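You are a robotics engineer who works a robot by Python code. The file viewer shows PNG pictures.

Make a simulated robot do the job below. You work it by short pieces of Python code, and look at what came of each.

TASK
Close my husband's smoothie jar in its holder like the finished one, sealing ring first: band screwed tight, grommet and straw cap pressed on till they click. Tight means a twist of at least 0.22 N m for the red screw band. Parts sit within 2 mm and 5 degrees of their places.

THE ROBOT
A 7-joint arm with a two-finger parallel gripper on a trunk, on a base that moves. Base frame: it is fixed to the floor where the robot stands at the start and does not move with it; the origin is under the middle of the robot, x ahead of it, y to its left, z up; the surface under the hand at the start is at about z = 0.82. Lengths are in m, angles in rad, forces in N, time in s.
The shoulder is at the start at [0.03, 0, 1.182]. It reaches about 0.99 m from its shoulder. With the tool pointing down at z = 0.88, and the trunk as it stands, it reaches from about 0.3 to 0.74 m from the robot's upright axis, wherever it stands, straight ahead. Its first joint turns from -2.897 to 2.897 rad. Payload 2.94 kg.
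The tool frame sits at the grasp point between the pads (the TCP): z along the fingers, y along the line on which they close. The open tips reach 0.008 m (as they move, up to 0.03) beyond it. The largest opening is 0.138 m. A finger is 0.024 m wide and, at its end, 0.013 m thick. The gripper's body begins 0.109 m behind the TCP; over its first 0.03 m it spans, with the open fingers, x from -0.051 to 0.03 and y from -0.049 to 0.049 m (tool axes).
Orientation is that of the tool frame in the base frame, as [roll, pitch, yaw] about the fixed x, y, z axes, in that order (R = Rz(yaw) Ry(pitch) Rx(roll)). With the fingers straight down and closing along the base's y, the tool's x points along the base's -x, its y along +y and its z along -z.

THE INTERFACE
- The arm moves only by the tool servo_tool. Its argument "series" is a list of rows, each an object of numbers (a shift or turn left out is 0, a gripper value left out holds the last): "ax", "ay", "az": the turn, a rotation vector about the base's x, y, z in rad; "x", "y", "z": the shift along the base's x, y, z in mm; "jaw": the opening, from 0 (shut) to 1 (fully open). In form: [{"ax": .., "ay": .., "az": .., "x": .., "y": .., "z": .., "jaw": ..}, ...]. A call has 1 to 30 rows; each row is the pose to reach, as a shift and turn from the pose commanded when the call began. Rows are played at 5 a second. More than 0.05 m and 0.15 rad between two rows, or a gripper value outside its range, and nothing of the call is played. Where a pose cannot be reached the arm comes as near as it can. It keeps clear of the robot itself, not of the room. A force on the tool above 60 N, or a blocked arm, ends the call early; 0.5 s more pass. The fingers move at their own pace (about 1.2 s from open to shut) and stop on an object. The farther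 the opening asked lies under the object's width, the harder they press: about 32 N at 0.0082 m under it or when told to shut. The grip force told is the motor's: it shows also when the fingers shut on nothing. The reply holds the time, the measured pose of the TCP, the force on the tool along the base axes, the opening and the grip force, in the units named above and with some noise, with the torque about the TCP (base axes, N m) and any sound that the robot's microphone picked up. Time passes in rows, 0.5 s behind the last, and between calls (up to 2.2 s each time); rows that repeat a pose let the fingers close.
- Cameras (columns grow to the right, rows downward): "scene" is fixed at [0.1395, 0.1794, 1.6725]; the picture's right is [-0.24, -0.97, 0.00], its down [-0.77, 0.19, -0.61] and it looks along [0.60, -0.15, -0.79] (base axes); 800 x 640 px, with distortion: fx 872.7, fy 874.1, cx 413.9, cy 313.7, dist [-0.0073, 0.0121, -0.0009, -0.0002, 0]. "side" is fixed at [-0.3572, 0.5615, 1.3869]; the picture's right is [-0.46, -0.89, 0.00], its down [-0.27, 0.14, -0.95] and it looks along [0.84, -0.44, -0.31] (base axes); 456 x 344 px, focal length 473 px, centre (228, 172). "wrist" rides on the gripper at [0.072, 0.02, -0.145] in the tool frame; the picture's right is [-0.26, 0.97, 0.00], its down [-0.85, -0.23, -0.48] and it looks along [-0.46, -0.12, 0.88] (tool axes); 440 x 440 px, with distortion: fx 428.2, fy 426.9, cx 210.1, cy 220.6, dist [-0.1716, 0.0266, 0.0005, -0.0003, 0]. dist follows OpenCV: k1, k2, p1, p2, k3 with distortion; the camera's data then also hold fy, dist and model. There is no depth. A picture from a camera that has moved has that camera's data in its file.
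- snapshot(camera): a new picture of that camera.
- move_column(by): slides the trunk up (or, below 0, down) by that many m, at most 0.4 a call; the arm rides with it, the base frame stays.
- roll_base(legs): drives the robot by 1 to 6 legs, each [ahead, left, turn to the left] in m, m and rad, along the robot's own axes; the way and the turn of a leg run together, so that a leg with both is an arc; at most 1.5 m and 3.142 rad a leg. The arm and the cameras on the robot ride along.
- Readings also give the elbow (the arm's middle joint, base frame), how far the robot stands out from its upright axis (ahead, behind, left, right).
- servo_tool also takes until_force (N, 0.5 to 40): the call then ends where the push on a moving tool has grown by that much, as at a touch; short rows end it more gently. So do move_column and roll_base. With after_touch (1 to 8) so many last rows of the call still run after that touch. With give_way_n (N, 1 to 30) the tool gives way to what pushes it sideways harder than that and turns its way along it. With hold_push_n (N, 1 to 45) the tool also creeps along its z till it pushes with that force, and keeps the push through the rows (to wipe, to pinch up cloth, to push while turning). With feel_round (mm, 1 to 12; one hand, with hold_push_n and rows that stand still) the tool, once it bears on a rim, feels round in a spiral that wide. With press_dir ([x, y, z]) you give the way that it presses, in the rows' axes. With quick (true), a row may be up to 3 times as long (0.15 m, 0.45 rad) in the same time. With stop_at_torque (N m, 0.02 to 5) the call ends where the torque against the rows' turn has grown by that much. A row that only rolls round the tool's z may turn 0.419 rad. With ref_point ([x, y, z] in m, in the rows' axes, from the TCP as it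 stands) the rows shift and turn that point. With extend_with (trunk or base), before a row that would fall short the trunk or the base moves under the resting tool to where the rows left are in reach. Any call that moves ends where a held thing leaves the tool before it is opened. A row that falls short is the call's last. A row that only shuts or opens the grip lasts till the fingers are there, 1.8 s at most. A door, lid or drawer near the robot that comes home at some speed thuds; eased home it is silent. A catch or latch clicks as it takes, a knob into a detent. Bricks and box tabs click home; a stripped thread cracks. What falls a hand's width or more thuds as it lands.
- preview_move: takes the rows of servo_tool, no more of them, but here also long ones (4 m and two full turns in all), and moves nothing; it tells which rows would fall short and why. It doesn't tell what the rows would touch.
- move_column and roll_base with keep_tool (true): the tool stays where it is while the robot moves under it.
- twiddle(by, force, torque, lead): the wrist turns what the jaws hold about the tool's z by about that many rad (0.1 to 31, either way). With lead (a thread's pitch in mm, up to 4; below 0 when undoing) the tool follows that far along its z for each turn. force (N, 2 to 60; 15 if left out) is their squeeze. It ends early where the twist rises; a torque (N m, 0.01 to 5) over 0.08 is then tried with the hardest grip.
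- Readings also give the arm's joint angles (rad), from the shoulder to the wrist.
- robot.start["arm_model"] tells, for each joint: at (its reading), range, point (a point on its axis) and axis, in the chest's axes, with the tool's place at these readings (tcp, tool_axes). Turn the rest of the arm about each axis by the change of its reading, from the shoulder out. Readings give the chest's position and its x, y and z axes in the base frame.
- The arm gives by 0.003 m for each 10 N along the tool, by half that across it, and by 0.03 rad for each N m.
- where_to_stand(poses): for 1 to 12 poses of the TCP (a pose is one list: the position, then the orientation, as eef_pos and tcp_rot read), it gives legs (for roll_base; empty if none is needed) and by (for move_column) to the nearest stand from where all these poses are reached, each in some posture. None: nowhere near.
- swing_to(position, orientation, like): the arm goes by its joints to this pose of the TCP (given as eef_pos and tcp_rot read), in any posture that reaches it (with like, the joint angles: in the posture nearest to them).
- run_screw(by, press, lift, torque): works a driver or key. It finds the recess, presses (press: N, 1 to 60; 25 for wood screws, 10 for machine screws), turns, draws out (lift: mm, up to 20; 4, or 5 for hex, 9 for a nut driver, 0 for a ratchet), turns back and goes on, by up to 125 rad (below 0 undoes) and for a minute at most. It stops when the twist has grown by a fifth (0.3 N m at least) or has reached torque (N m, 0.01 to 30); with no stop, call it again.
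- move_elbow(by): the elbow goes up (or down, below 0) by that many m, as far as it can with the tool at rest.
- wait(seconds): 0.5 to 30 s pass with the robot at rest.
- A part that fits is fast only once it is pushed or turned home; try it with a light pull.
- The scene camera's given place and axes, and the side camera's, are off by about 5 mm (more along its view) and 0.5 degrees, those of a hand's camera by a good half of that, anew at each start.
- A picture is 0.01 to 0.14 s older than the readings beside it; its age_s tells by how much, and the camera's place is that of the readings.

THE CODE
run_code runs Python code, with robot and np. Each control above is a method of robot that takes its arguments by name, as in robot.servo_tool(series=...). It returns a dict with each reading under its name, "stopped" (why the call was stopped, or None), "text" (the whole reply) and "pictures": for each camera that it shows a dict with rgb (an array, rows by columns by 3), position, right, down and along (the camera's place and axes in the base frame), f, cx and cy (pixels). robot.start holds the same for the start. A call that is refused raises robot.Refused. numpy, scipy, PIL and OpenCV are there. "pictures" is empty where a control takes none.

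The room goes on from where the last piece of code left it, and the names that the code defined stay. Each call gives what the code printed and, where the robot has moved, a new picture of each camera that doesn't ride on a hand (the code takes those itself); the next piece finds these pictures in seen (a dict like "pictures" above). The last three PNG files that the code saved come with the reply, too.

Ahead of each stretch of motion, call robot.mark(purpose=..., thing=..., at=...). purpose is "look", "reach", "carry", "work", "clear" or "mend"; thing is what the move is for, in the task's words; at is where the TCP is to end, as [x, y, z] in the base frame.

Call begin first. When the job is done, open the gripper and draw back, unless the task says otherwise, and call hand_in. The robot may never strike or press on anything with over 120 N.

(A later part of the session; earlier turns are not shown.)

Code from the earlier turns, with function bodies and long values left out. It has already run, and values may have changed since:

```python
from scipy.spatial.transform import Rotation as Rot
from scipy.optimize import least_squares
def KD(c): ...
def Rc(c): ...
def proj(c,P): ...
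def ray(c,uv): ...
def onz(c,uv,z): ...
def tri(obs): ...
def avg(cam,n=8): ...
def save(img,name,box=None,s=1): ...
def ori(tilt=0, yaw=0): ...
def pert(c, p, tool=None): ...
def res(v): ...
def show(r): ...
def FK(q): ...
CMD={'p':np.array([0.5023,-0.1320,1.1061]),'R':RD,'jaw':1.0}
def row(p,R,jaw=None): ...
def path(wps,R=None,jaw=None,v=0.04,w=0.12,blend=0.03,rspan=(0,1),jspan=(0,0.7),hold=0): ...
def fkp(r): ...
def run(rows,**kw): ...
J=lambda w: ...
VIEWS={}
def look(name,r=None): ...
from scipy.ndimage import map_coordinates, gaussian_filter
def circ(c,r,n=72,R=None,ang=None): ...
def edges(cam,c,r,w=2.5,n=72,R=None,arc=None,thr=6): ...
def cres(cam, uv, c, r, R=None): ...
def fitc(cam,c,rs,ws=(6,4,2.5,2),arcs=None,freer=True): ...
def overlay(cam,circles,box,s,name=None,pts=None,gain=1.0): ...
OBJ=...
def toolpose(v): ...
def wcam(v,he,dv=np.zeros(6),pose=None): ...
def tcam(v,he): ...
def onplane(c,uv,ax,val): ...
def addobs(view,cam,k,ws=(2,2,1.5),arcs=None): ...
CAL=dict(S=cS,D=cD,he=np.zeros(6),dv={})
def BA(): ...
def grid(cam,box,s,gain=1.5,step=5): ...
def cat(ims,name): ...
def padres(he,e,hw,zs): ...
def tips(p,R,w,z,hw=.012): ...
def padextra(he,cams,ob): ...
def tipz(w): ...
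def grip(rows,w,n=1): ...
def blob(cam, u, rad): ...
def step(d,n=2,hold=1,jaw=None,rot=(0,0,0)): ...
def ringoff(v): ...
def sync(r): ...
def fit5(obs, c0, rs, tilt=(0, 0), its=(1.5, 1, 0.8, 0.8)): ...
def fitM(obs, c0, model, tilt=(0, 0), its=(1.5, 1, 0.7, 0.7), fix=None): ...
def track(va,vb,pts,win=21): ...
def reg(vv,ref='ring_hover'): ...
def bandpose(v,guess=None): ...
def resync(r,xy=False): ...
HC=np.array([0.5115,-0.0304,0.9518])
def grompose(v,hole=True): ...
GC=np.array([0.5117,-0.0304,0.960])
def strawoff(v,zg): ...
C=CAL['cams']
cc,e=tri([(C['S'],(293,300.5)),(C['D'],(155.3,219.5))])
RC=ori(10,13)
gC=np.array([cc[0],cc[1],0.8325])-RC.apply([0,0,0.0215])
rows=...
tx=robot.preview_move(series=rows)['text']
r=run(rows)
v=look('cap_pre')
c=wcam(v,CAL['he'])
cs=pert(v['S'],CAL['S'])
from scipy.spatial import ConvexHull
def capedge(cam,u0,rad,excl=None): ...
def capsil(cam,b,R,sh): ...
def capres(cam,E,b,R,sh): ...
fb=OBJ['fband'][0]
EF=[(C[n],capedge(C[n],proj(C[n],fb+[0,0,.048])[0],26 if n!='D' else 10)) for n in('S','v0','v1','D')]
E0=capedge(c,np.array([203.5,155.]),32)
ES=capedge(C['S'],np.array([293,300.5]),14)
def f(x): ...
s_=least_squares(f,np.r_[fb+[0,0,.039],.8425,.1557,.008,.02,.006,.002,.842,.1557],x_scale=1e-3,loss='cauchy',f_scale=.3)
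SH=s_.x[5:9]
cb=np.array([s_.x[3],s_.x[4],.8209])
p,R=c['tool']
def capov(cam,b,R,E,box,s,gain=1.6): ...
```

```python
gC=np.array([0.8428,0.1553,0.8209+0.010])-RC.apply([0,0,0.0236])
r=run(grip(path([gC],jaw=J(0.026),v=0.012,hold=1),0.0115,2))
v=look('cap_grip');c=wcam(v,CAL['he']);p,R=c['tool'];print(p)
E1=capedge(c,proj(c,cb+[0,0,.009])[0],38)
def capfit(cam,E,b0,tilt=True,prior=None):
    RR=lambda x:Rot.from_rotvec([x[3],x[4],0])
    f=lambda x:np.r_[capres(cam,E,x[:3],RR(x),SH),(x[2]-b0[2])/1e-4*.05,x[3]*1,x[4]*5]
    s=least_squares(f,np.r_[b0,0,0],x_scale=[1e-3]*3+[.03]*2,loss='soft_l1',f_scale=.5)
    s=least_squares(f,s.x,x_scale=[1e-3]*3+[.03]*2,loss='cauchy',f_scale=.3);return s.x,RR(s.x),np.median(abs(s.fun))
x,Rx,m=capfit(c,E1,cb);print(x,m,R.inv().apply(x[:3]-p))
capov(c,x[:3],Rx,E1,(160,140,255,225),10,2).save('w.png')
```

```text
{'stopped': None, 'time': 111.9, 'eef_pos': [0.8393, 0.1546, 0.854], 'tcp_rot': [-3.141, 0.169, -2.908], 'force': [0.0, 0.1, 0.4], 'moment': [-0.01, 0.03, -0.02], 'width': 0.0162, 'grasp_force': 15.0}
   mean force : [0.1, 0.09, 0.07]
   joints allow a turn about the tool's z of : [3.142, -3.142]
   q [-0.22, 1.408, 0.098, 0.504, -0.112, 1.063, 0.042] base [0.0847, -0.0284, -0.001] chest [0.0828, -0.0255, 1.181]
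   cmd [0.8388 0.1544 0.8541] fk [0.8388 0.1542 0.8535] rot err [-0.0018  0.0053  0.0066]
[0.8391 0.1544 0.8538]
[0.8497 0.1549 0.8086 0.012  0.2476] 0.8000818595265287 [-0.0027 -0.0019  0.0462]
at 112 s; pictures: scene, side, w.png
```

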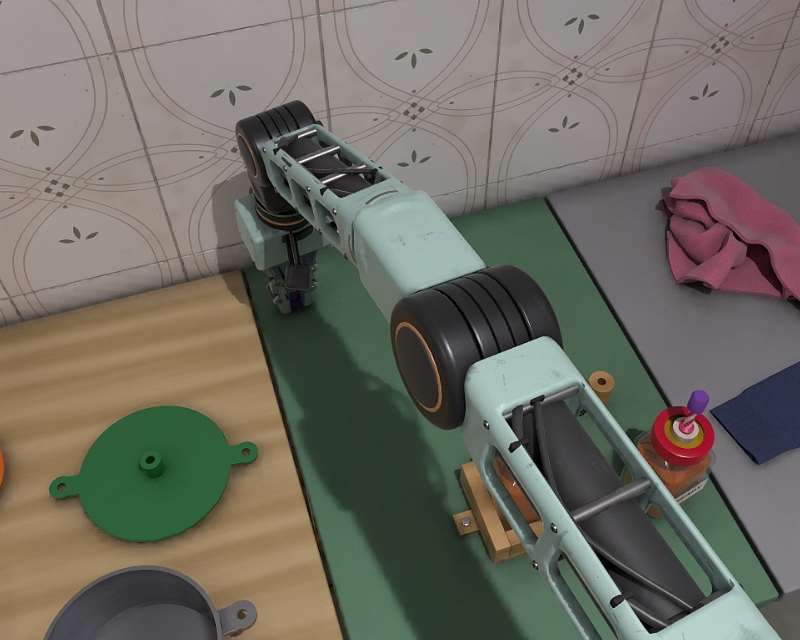

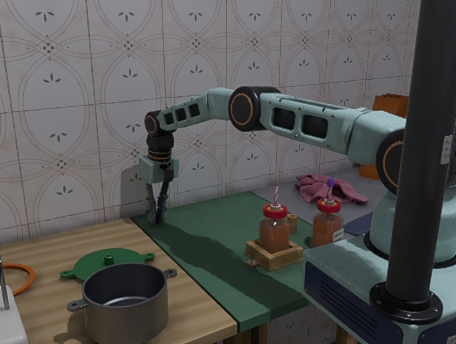

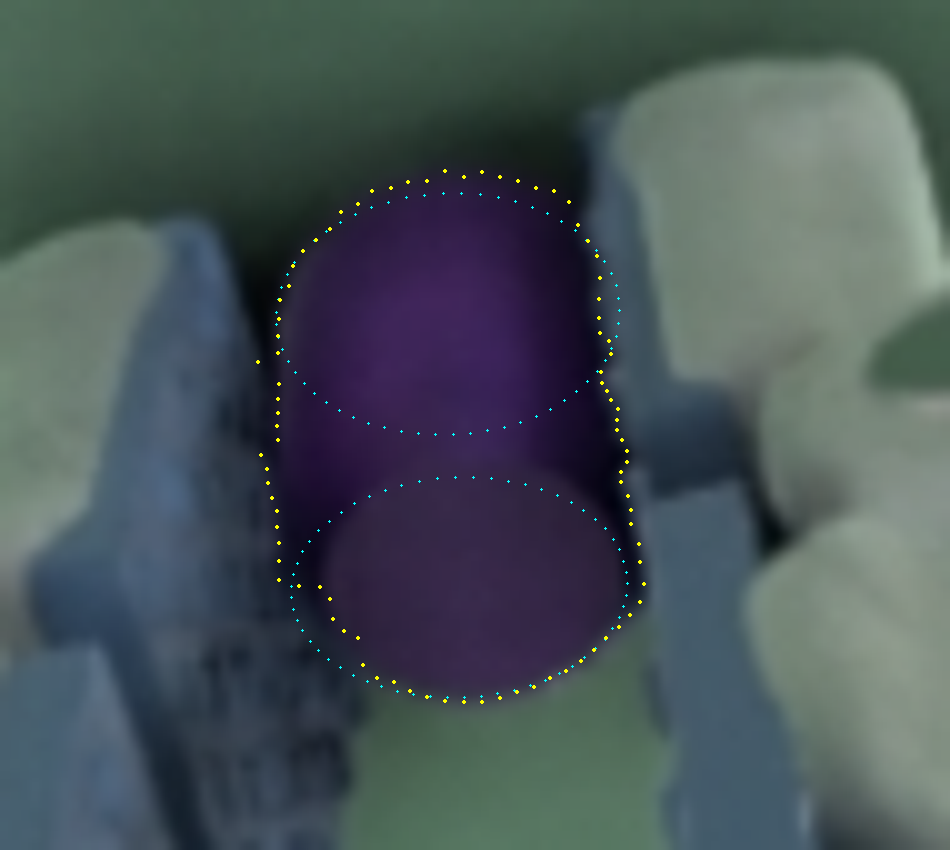

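```python
ob=fitc(c,cb,[.008],ws=(2.5,2,1.5),arcs=[(115,235)],freer=False);print('bottom',ob[:3])
for h in(.018,.019,.020,.021): print(h,fitc(c,cb+[0,0,h],[.0063],ws=(2.5,2,1.5))[:3])
CT=R.inv().apply(ob[0]-p);print(CT)
vr=VIEWS['straw_rel'];cr=wcam(vr,CAL['he'])
print('straw top W',fitc(cr,[.5117,-.0304,1.0095],[.0027],ws=(3,2,1.5))[:3],'grom',fitc(cr,GC,[.0122],ws=(3,2,1.5),arcs=[[(60,130),(230,260)]],freer=False)[:3])
print('S',fitc(pert(vr['S'],CAL['S']),[.5117,-.0304,1.0095],[.0027],ws=(1.2,1),freer=False)[:3])
hC=np.array([0.5117,-0.0308,1.0095+0.016])-RC.apply(CT)
robot.mark(purpose='carry',thing='straw cap',at=[float(x) for x in hC-[0,0,.027]])
rows=path([gC+[-0.014,-0.003,0.08],[0.66,0.05,1.07],hC+[0,0,0.024],hC],v=0.036,blend=0.05,hold=3)
tx=robot.preview_move(series=rows)['text'];print(tx);assert tx.startswith('every')
r=run(rows)
v=look('cap_hover');c=wcam(v,CAL['he']);p,R=c['tool'];print(p,p+R.apply(CT));cs=pert(v['S'],CAL['S']);cd=pert(v['D'],CAL['D'])
b=p+R.apply(CT);ST=np.array([.5117,-.0308,1.0095])
overlay(c,[(b,.008),(ST,.004),(GC,.0122)],(150,60,260,220),6.5,'w.png',gain=1.5)
overlay(cs,[(b,.008),(ST,.004)],(505,370,585,460),11,'a.png',gain=1.5)
overlay(cd,[(b,.008),(ST,.004)],(255,155,300,215),16,'b.png',gain=1.6)
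```

```text
bottom (array([0.8439, 0.1547, 0.8209]), array([0.008]), np.float64(0.0806970806278409))
0.018 (array([0.8433, 0.1555, 0.8389]), array([0.0063]), np.float64(0.31512510721956977))
0.019 (array([0.8428, 0.1555, 0.8399]), array([0.0062]), np.float64(0.38359023776412615))
0.02 (array([0.842 , 0.1555, 0.8409]), array([0.0062]), np.float64(0.3287132401440583))
0.021 (array([0.8413, 0.1555, 0.8419]), array([0.0062]), np.float64(0.31527949120239107))
[ 0.0008 -0.0008  0.0332]
straw top W (array([ 0.5126, -0.0306,  1.0095]), array([0.0028]), np.float64(0.004728503981559548)) grom (array([ 0.5123, -0.0302,  0.96  ]), array([0.0122]), np.float64(0.1788468292623029))
S (array([ 0.5127, -0.0313,  1.0095]), array([0.0027]), np.float64(0.22475353909391713))
every row is in reach
{'stopped': None, 'time': 116.6, 'eef_pos': [0.5055, -0.03, 1.0578], 'tcp_rot': [-3.141, 0.169, -2.908], 'force': [-0.4, 0.8, -0.1], 'moment': [0.0, -0.01, 0.0], 'width': 0.0162, 'grasp_force': 15.1}
   mean force : [0.22, -0.03, 0.07]
   joints allow a turn about the tool's z of : [3.316, -2.793]
   q [0.141, 0.093, 0.099, 2.22, 0.058, 0.668, -0.316] base [0.0847, -0.0284, -0.001] chest [0.0828, -0.0255, 1.181]
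   cmd [ 0.5067 -0.0312  1.0583] fk [ 0.5053 -0.0313  1.0569] rot err [-0.0018  0.0053  0.0066]
[ 0.5054 -0.0306  1.0574] [ 0.5102 -0.0303  1.0245]
at 117 s; pictures: scene, side, w.png, a.png, b.png
```

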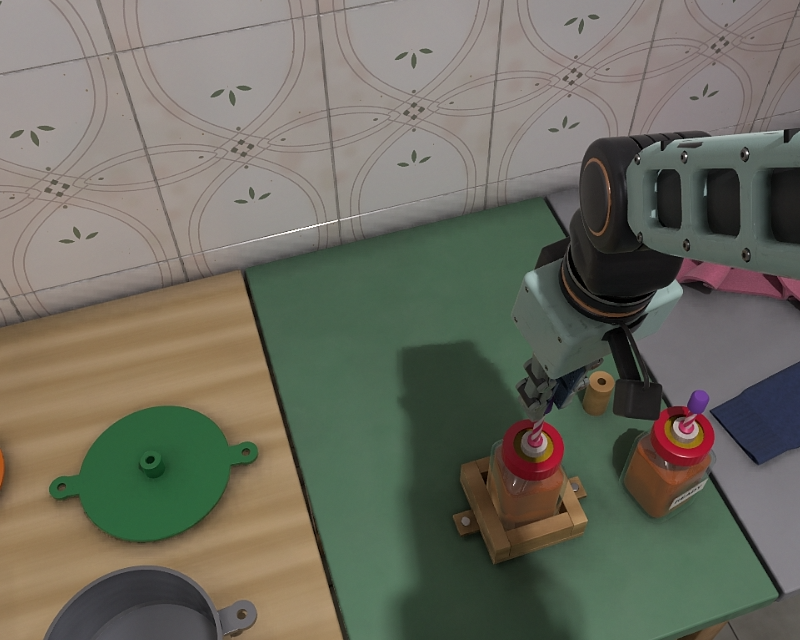

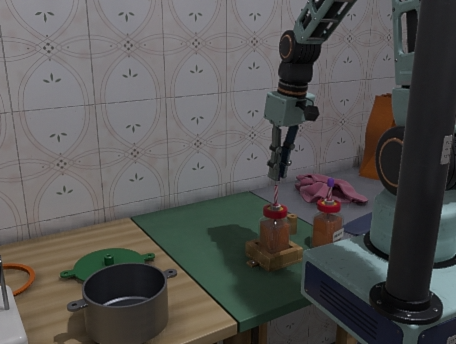

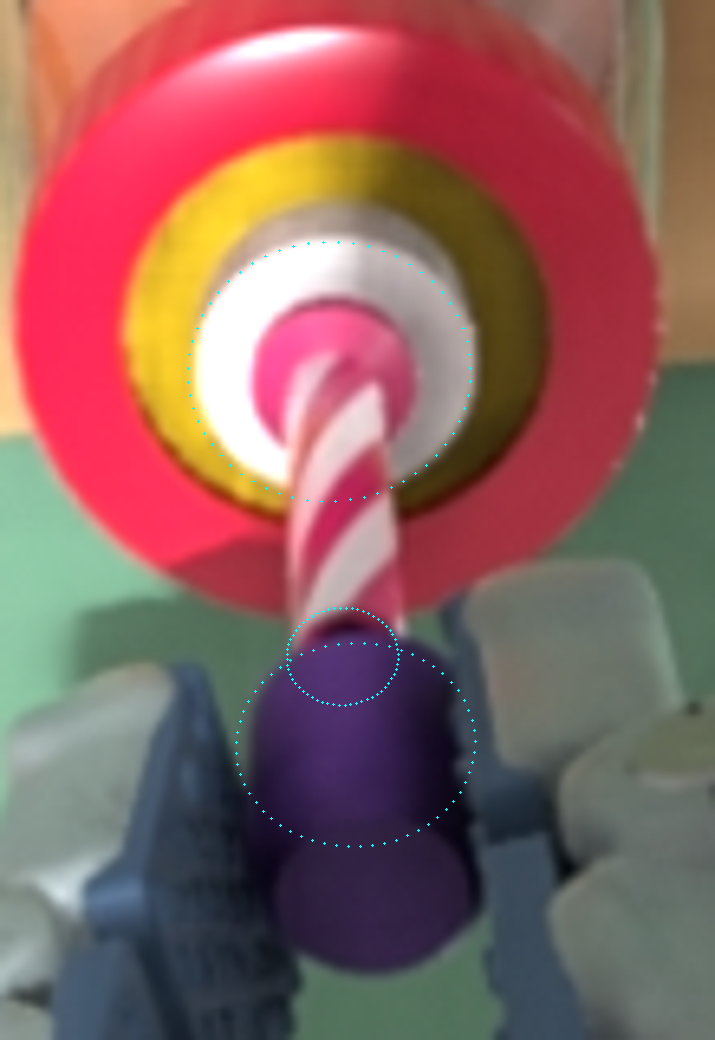

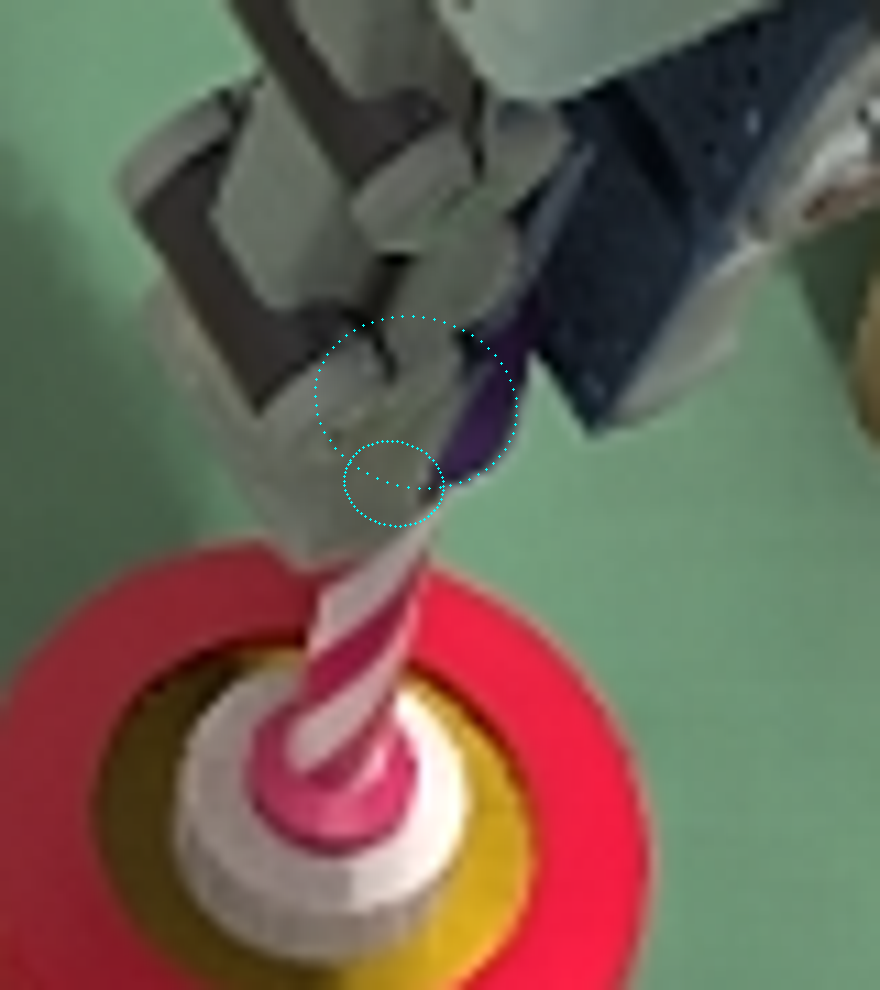

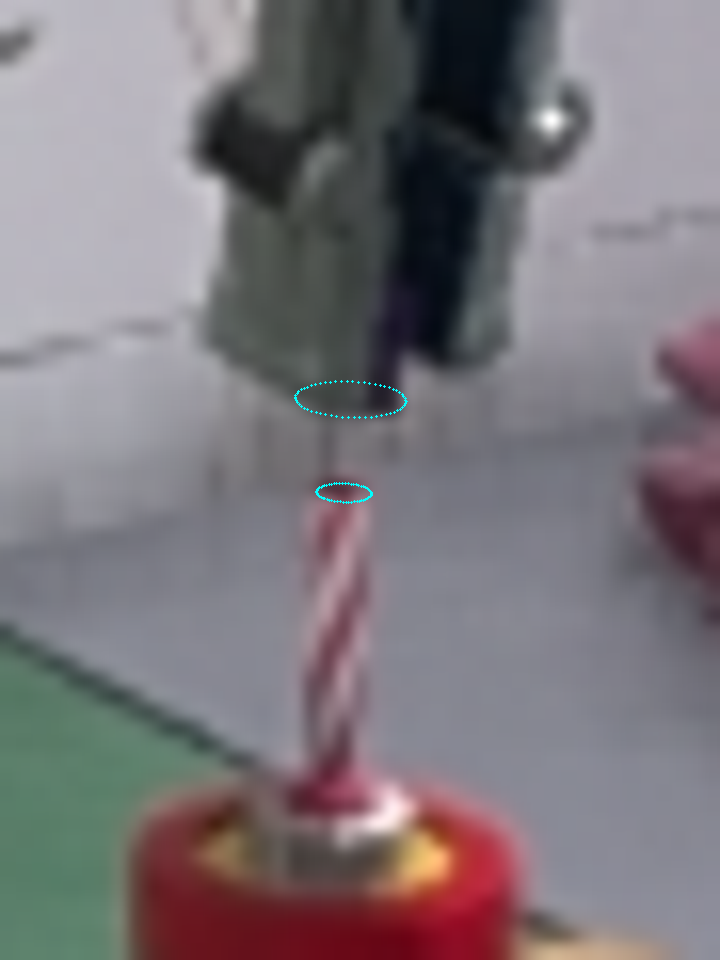

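```python
vg=VIEWS['cap_grip'];cg=wcam(vg,CAL['he']);pg,Rg=cg['tool']
CT=Rg.inv().apply(np.array([0.8425,0.1553,0.8209])-pg);print(CT);b=p+R.apply(CT);print(b)
def gam(cam,g=0.5):
    d={k:x for k,x in cam.items() if k!='sp'}; d['rgb']=255*(cam['rgb']/255)**g; return d
c2=gam(c)
for h in(.019,.020): print('top',h,fitc(c2,b+[0,0,h],[.0063],ws=(2,1.5),arcs=[[(-50,50),(100,260)]])[:3])
print('bottom',fitc(c,b,[.008],ws=(1.5,1.2),arcs=[[(125,150),(205,235)]],freer=False)[:3])
print('band',fitc(c,HC+[0,0,.0027],[.0284,.0187],ws=(3,1.5),arcs=[[(20,90),(130,230),(270,340)],[(70,290)]])[:3])
print('grom',fitc(c,GC,[.0122],ws=(3,2,1.5),arcs=[[(30,330)]])[:3])
print('straw in',fitc(c2,ST,[.0028],ws=(1.5,1.2),arcs=[[(130,230)]],freer=False)[:3])
cat([overlay(c2,[(b,.008),(b+[0,0,.0195],.0063),(ST,.004)],(180,135,230,215),12),overlay(gam(cg),[(pg+Rg.apply(CT),.008),(pg+Rg.apply(CT)+[0,0,.0195],.0063)],(180,135,230,215),12)],'w.png')
# straw side edges
def strawline(cam,zs,w=1.5):
    out=[]
    for z in zs:
        q=np.array([.5117,-.0306,z]);E=edges(cam,q,.004,w,n=72,arc=[(82,98),(262,278)],thr=2)
        d=q-cam['position'];lat=np.array([-d[1],d[0],0])/np.hypot(d[0],d[1]);o=(onz(cam,E,z)-q)@lat
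        out.append((np.mean(o[o>0])+np.mean(o[o<0]))/2*1000)
    return np.round(out,2),lat
print('W',strawline(c,np.arange(.975,1.008,.003),2.5))
print('S',strawline(cs,np.arange(.972,.994,.003)))
print('D',strawline(cd,np.arange(.975,1.008,.003),1))
```

```text
[0.002  0.0002 0.033 ]
[ 0.5088 -0.0297  1.0245]
top 0.019 (array([ 0.5092, -0.0299,  1.0435]), array([0.0059]), np.float64(0.0940296503784935))
top 0.02 (array([ 0.5086, -0.0299,  1.0445]), array([0.0059]), np.float64(0.09157130819296723))
bottom (array([ 0.5095, -0.0297,  1.0245]), array([0.008]), np.float64(0.15524182209365725))
band (array([ 0.5108, -0.0295,  0.9545]), array([0.0281, 0.0188]), np.float64(0.19193852266905584))
grom (array([ 0.5112, -0.0298,  0.96  ]), array([0.0121]), np.float64(0.012795372807519464))
straw in (array([ 0.5117, -0.0318,  1.0095]), array([0.0028]), np.float64(0.4771074635904735))
numpy/_core/fromnumeric.py:3860: RuntimeWarning: Mean of empty slice.
  return _methods._mean(a, axis=axis, dtype=dtype,
numpy/_core/_methods.py:144: RuntimeWarning: invalid value encountered in scalar divide
  ret = ret.dtype.type(ret / rcount)
W (array([  nan,  0.24,  0.67,  0.62,  0.41,  0.38,  0.25, -0.31,  0.24,  0.33, -0.08,  0.34]), array([-0.0153,  0.9999,  0.    ]))
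S (array([  nan, -0.03, -0.26,  0.29, -0.03,  0.49,  0.33,   nan]), array([0.4972, 0.8676, 0.    ]))
D (array([ 0.65,  0.84,  0.92,   nan,  0.27,   nan, -0.34,   nan,   nan,  0.49, -0.45,   nan]), array([0.5626, 0.8267, 0.    ]))
at 117 s; pictures: w.png
```

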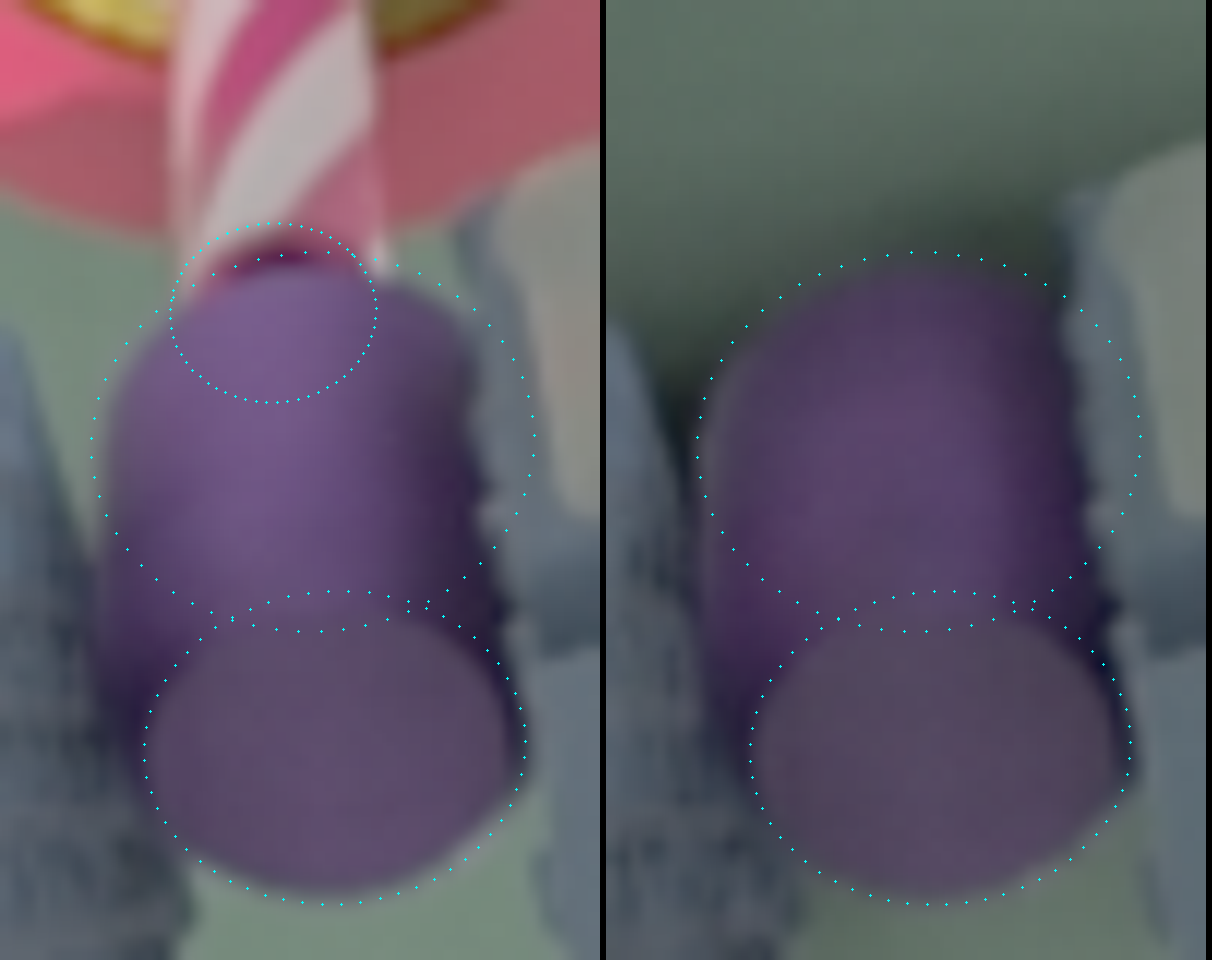

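```python
CT=R.inv().apply(np.array([0.5094,-0.0297,1.0245])-p);print(CT)
SOFF=np.array([0.0005,-0.0007])
r=run(step([1.8,-0.8,-12.0],n=3,hold=2))
def capoff(name):
    v=look(name);c=wcam(v,CAL['he']);p,R=c['tool'];cs=pert(v['S'],CAL['S']);cd=pert(v['D'],CAL['D'])
    b=p+R.apply(CT);g=fitc(c,GC,[.0121],ws=(4,2,1.5),arcs=[[(40,320)]])
    print('cap',b,'grom',g[:3],'cap-straw',(b[:2]-g[0][:2]-SOFF)*1000)
    print('top',fitc(gam(c),b+[0,0,.019],[.0059],ws=(2,1.5),arcs=[[(-50,50),(100,260)]])[0]-b)
    st_=np.r_[g[0][:2]+SOFF,1.0095]
    overlay(gam(c,.7),[(b,.008),(st_,.004)],(160,85,250,220),7,'w.png')
    cat([overlay(cs,[],(505,370,585,460),8,gain=1.5),overlay(cd,[],(255,155,300,215),12,gain=1.6)],'a.png')
    return v
v=capoff('cap_hover2')
```

```text
[0.0014 0.     0.0331]
{'stopped': None, 'time': 117.7, 'eef_pos': [0.5083, -0.0326, 1.0474], 'tcp_rot': [-3.141, 0.169, -2.908], 'force': [0.6, -0.3, 0.0], 'moment': [-0.05, 0.01, -0.03], 'width': 0.0162, 'grasp_force': 15.3}
   mean force : [0.04, 0.13, 0.28]
   joints allow a turn about the tool's z of : [3.316, -2.793]
   q [0.14, 0.12, 0.098, 2.225, 0.056, 0.634, -0.318] base [0.0847, -0.0284, -0.001] chest [0.0828, -0.0255, 1.181]
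   cmd [ 0.5085 -0.032   1.0463] fk [ 0.5084 -0.0318  1.0462] rot err [-0.0018  0.0053  0.0066]
cap [ 0.5124 -0.0313  1.014 ] grom (array([ 0.5121, -0.0308,  0.96  ]), array([0.0121]), np.float64(0.07394295339994478)) cap-straw [-0.1528  0.2004]
top [-0.0002 -0.0002  0.019 ]
at 118 s; pictures: scene, side, w.png, a.png
```

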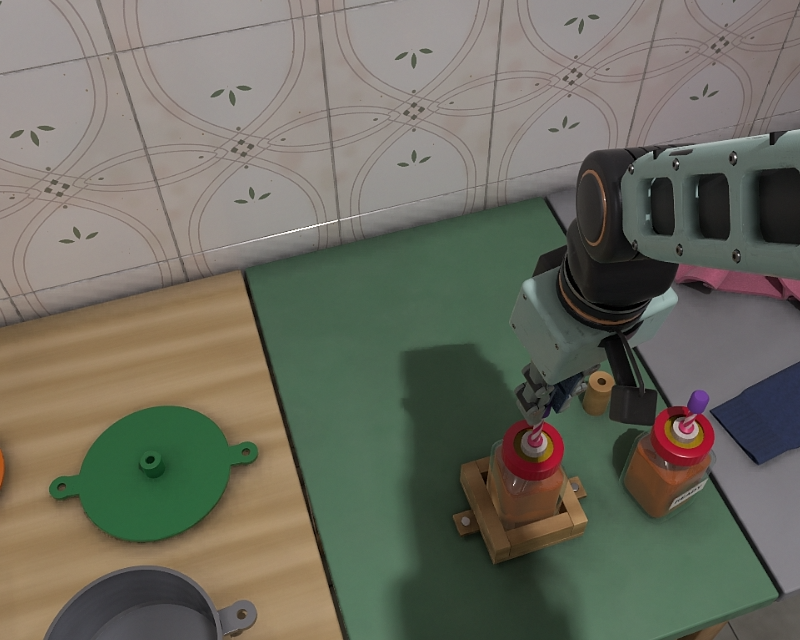

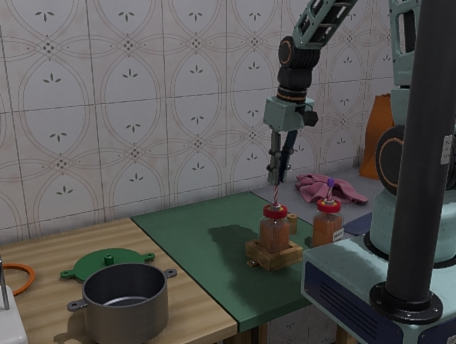

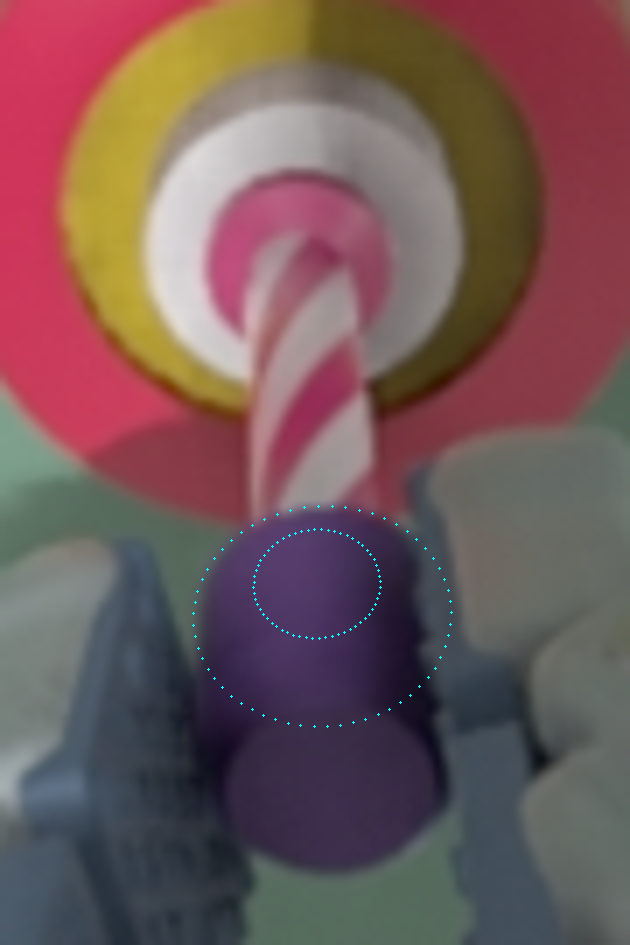

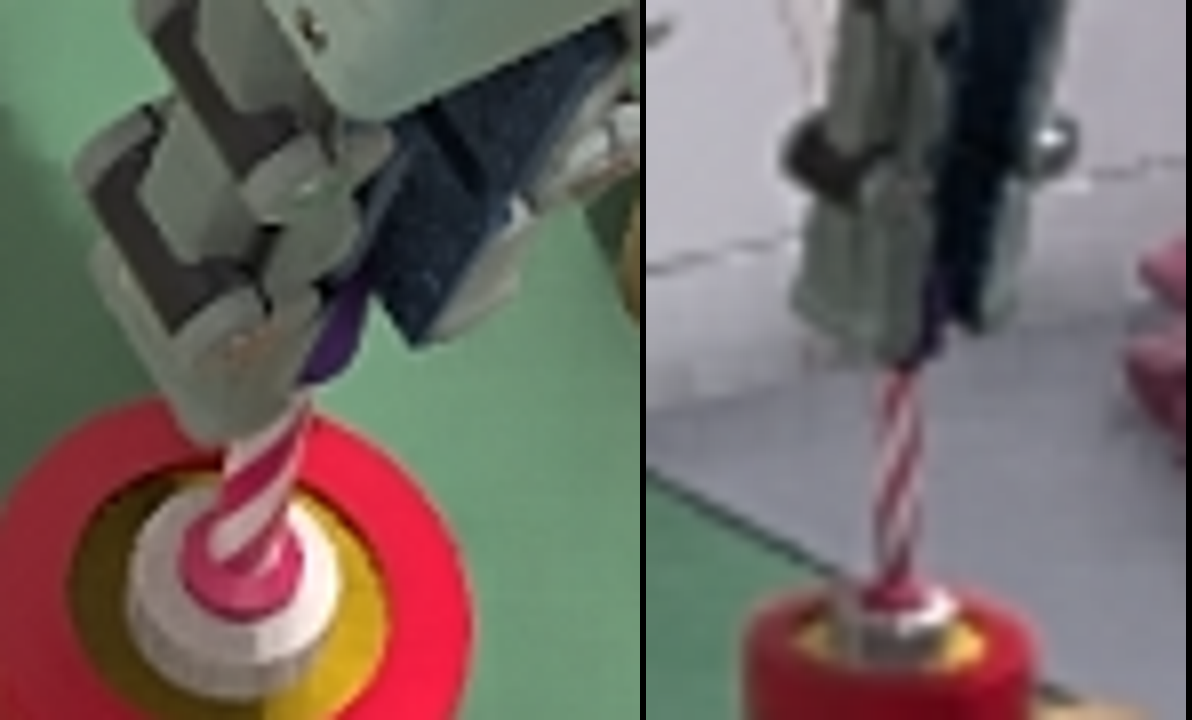

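```python
robot.mark(purpose='work',thing='straw cap',at=[0.5085,-0.032,1.031])
rows=[dict(x=0.0,y=-0.1,z=-z) for z in(1,2,2.8,3.6,4.4,5.3,6.3,7.5,8.7,10,11.2,12.4,13.5,14.5,15.5,16.5,17.5,18.5)]
r=run(rows,until_force=3)
if r['stopped']: CMD['p'][2]=fkp(r)[0][2]
v=capoff('cap_on')
```

```text
{'stopped': "stopped in row 17: the force on the tool changed by as much as was asked; the commanded pose now lies on the row's line, as far along as the tool got", 'time': 121.5, 'eef_pos': [0.5085, -0.0313, 1.034], 'tcp_rot': [-3.141, 0.169, -2.908], 'force': [-0.1, 1.0, -0.2], 'moment': [-0.01, 0.01, 0.01], 'width': 0.0162, 'grasp_force': 15.4}
   joints allow a turn about the tool's z of : [3.491, -2.793]
   stopped in row 17 : the force on the tool changed by as much as was asked; the commanded pose now lies on the row's line, as far along as the tool got
   q [0.14, 0.148, 0.098, 2.241, 0.054, 0.592, -0.318] base [0.0847, -0.0284, -0.001] chest [0.0828, -0.0255, 1.181]
   cmd [ 0.5085 -0.0321  1.0278] fk [ 0.5078 -0.0322  1.032 ] rot err [-0.0018  0.0053  0.0066]
cap [ 0.5122 -0.0308  1.0001] grom (array([ 0.5117, -0.0303,  0.96  ]), array([0.0121]), np.float64(0.0609897467484661)) cap-straw [0.0165 0.218 ]
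top [-0.0002 -0.0002  0.019 ]
at 122 s; pictures: scene, side, w.png, a.png
```

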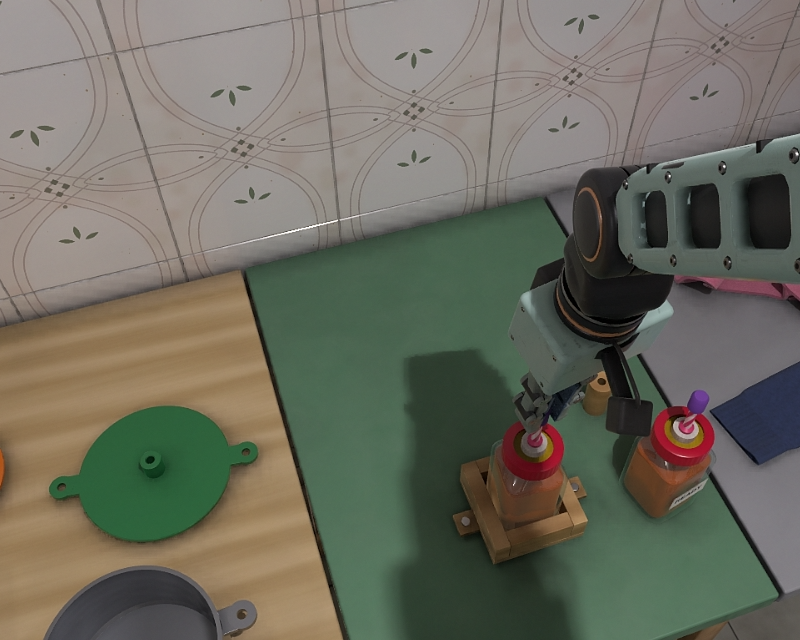

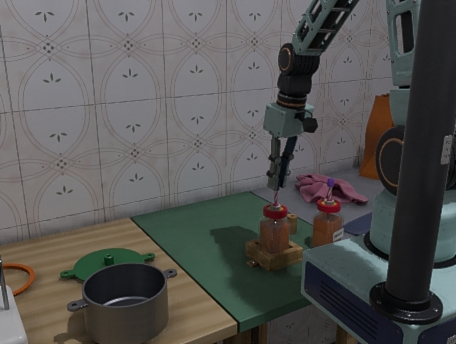

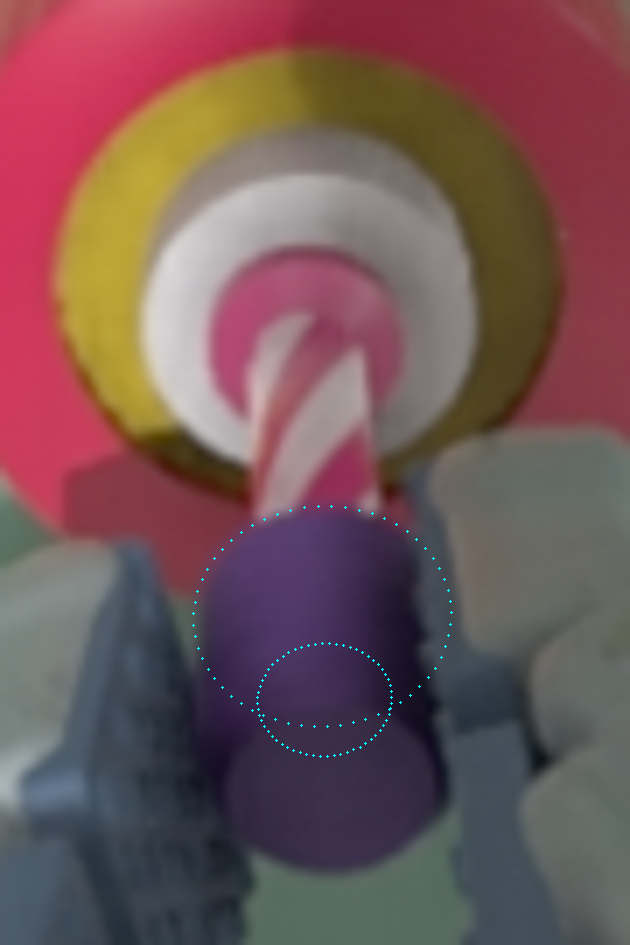

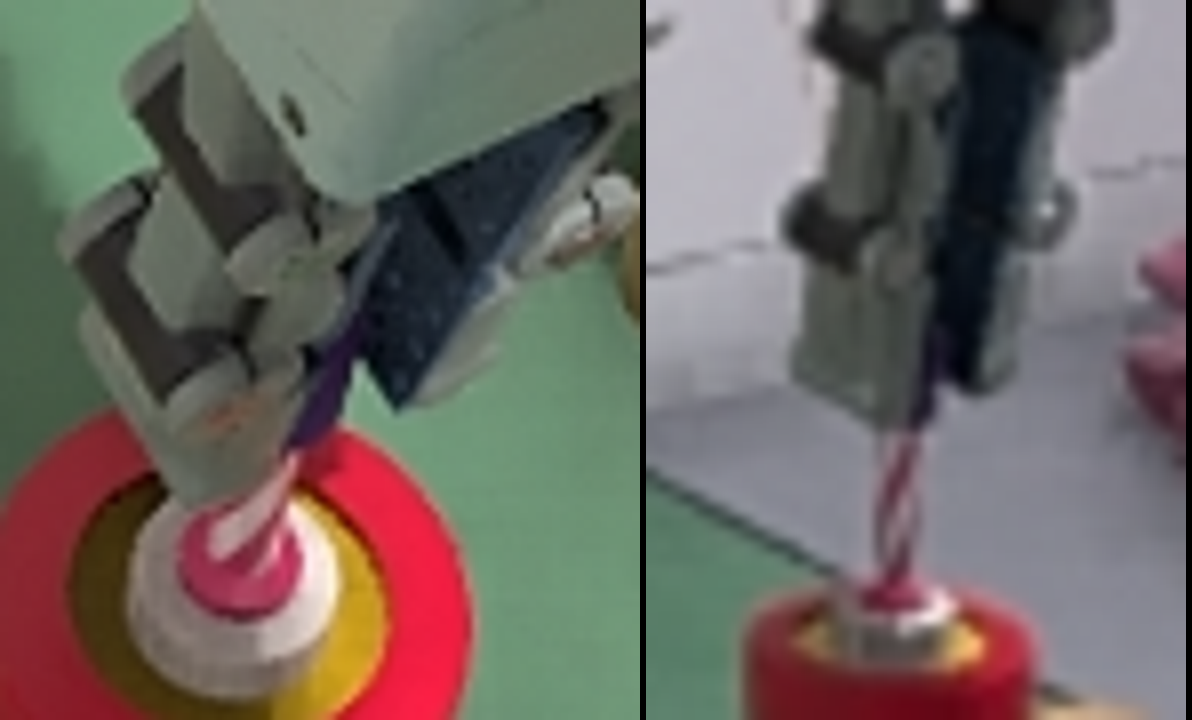

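```python
r=run([dict(z=-z) for z in(1,2,2.8,3.5,4.2,4.8,4.8)],until_force=14)
if r['stopped']: CMD['p'][2]=fkp(r)[0][2]
v=capoff('cap_press')
```

```text
{'stopped': None, 'time': 123.1, 'eef_pos': [0.5082, -0.0304, 1.0326], 'tcp_rot': [-3.138, 0.172, -2.911], 'force': [-1.9, -0.5, 7.2], 'moment': [-0.01, 0.03, -0.01], 'width': 0.0162, 'grasp_force': 15.5}
   joints allow a turn about the tool's z of : [3.491, -3.665]
   heard : snap
   q [0.138, 0.152, 0.098, 2.243, 0.054, 0.583, -0.316] base [0.0847, -0.0284, -0.001] chest [0.0825, -0.0249, 1.1808]
   cmd [ 0.5085 -0.0321  1.0272] fk [ 0.5083 -0.0309  1.03  ] rot err [-0.004   0.0017  0.0031]
cap [ 0.5124 -0.0297  0.9985] grom (array([ 0.5115, -0.0296,  0.96  ]), array([0.0121]), np.float64(0.08312070702281821)) cap-straw [0.3743 0.5618]
top [-0.0001 -0.      0.019 ]
at 123 s; pictures: scene, side, w.png, a.png
```

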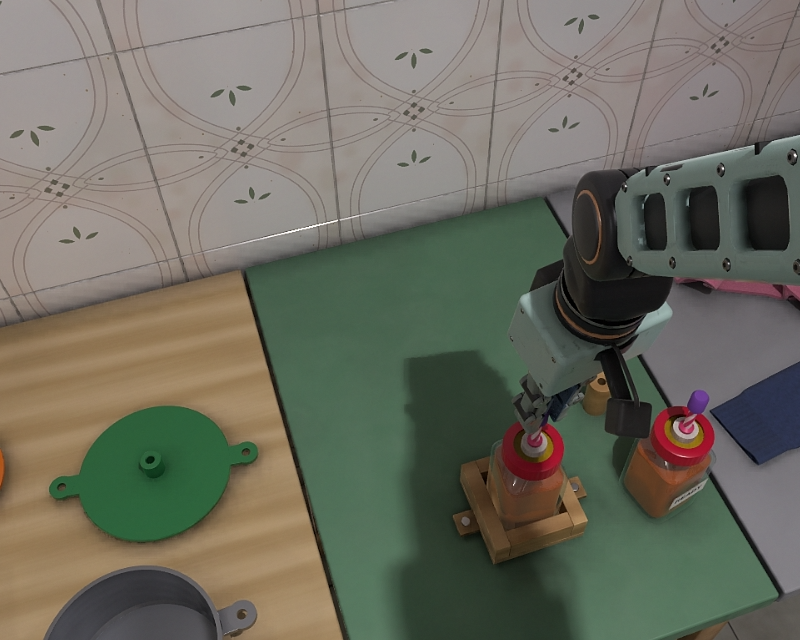

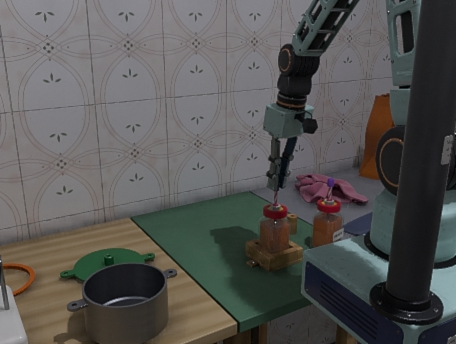

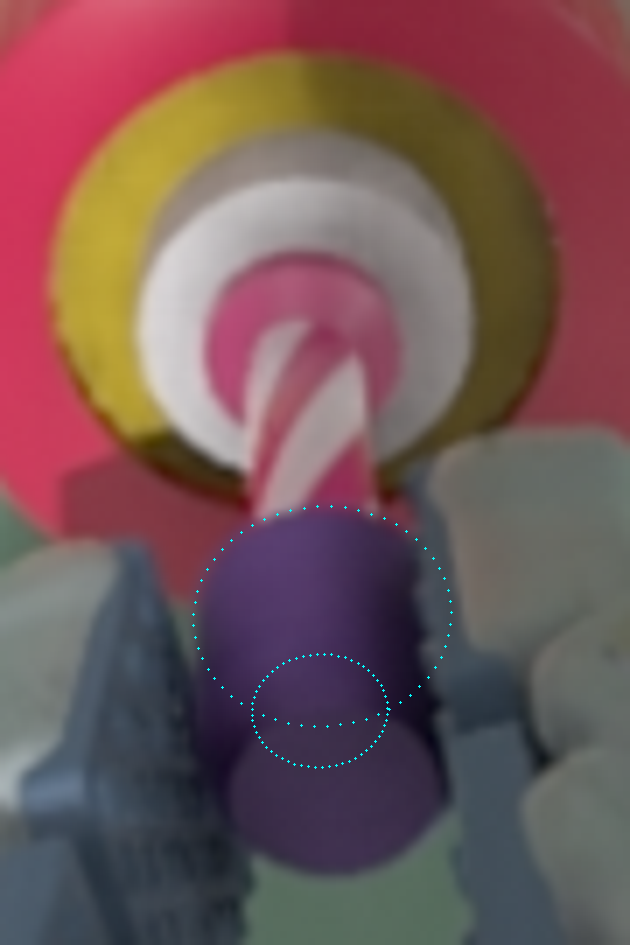

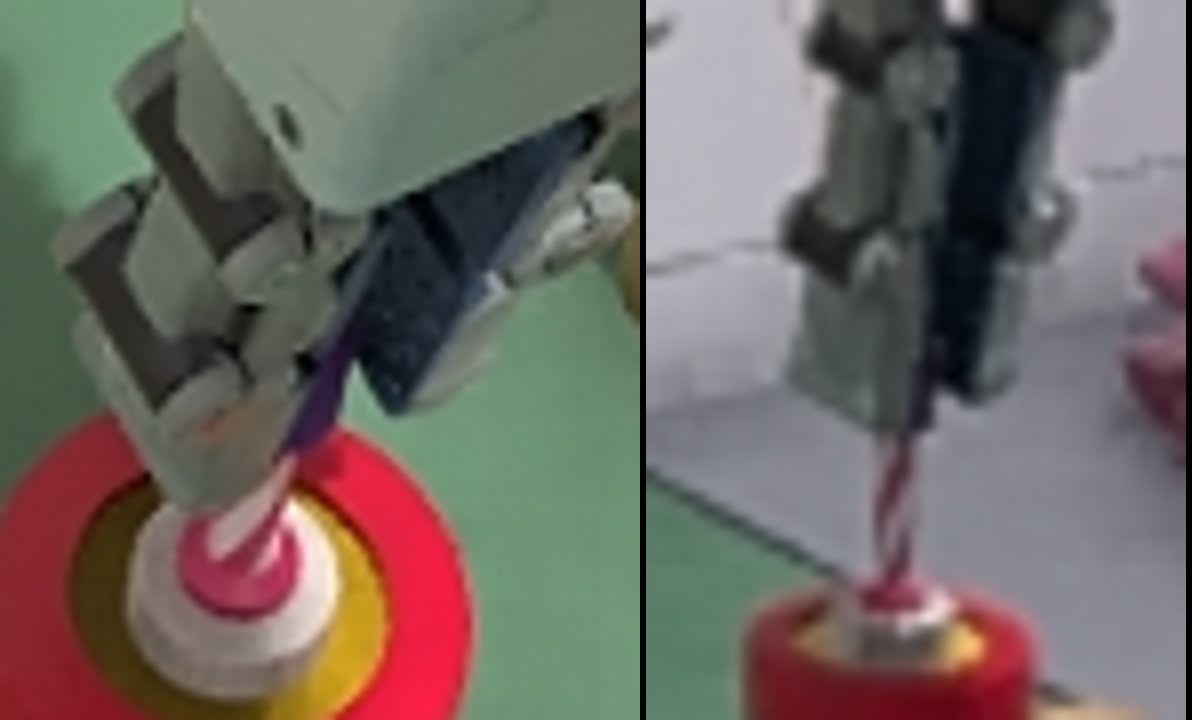

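```python
robot.mark(purpose='clear',thing='straw cap',at=[0.47,-0.07,1.14])
r=run([dict(z=1.5),dict(z=2.6),dict(z=2.6,jaw=J(0.04))])
v=look('cap_rel')
r=run(path([CMD['p']+[-0.003,0,0.07],[0.47,-0.07,1.14]],R=ori(0,0),jaw=J(0.09),v=0.025,blend=0.03,rspan=(0.35,1),jspan=(0.2,0.9)))
v=look('end');c=wcam(v,CAL['he']);cs=pert(v['S'],CAL['S']);cd=pert(v['D'],CAL['D'])
overlay(c,[],(0,0,440,440),2.4,'w.png',gain=1.2)
overlay(cs,[],(450,360,730,570),4.3,'a.png',gain=1.4)
overlay(cd,[],(235,160,350,275),9,'b.png',gain=1.6)
```

```text
{'stopped': None, 'time': 124.2, 'eef_pos': [0.5081, -0.0317, 1.0307], 'tcp_rot': [-3.138, 0.171, -2.911], 'force': [-0.7, 0.0, 0.4], 'moment': [0.02, 0.0, -0.03], 'width': 0.0401, 'grasp_force': 0.0}
   joints allow a turn about the tool's z of : [3.491, -2.793]
   q [0.138, 0.152, 0.098, 2.244, 0.054, 0.581, -0.316] base [0.0847, -0.0284, -0.001] chest [0.083, -0.0248, 1.1826]
   cmd [ 0.5085 -0.0321  1.0298] fk [ 0.5089 -0.0308  1.0316] rot err [-0.0042  0.0026  0.0031]
{'stopped': None, 'time': 126.2, 'eef_pos': [0.4703, -0.0699, 1.14], 'tcp_rot': [3.138, -0.005, -3.137], 'force': [-0.2, -0.4, -0.2], 'moment': [0.02, 0.0, -0.04], 'width': 0.0901, 'grasp_force': 0.1}
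   joints allow a turn about the tool's z of : [3.142, -2.793]
   q [0.173, -0.002, 0.047, 2.046, 0.002, 1.101, -0.129] base [0.0848, -0.0284, -0.001] chest [0.0831, -0.0249, 1.1826]
   cmd [ 0.47 -0.07  1.14] fk [ 0.47   -0.0697  1.1416] rot err [0.0036 0.005  0.0046]
at 126 s; pictures: scene, side, w.png, a.png, b.png
```

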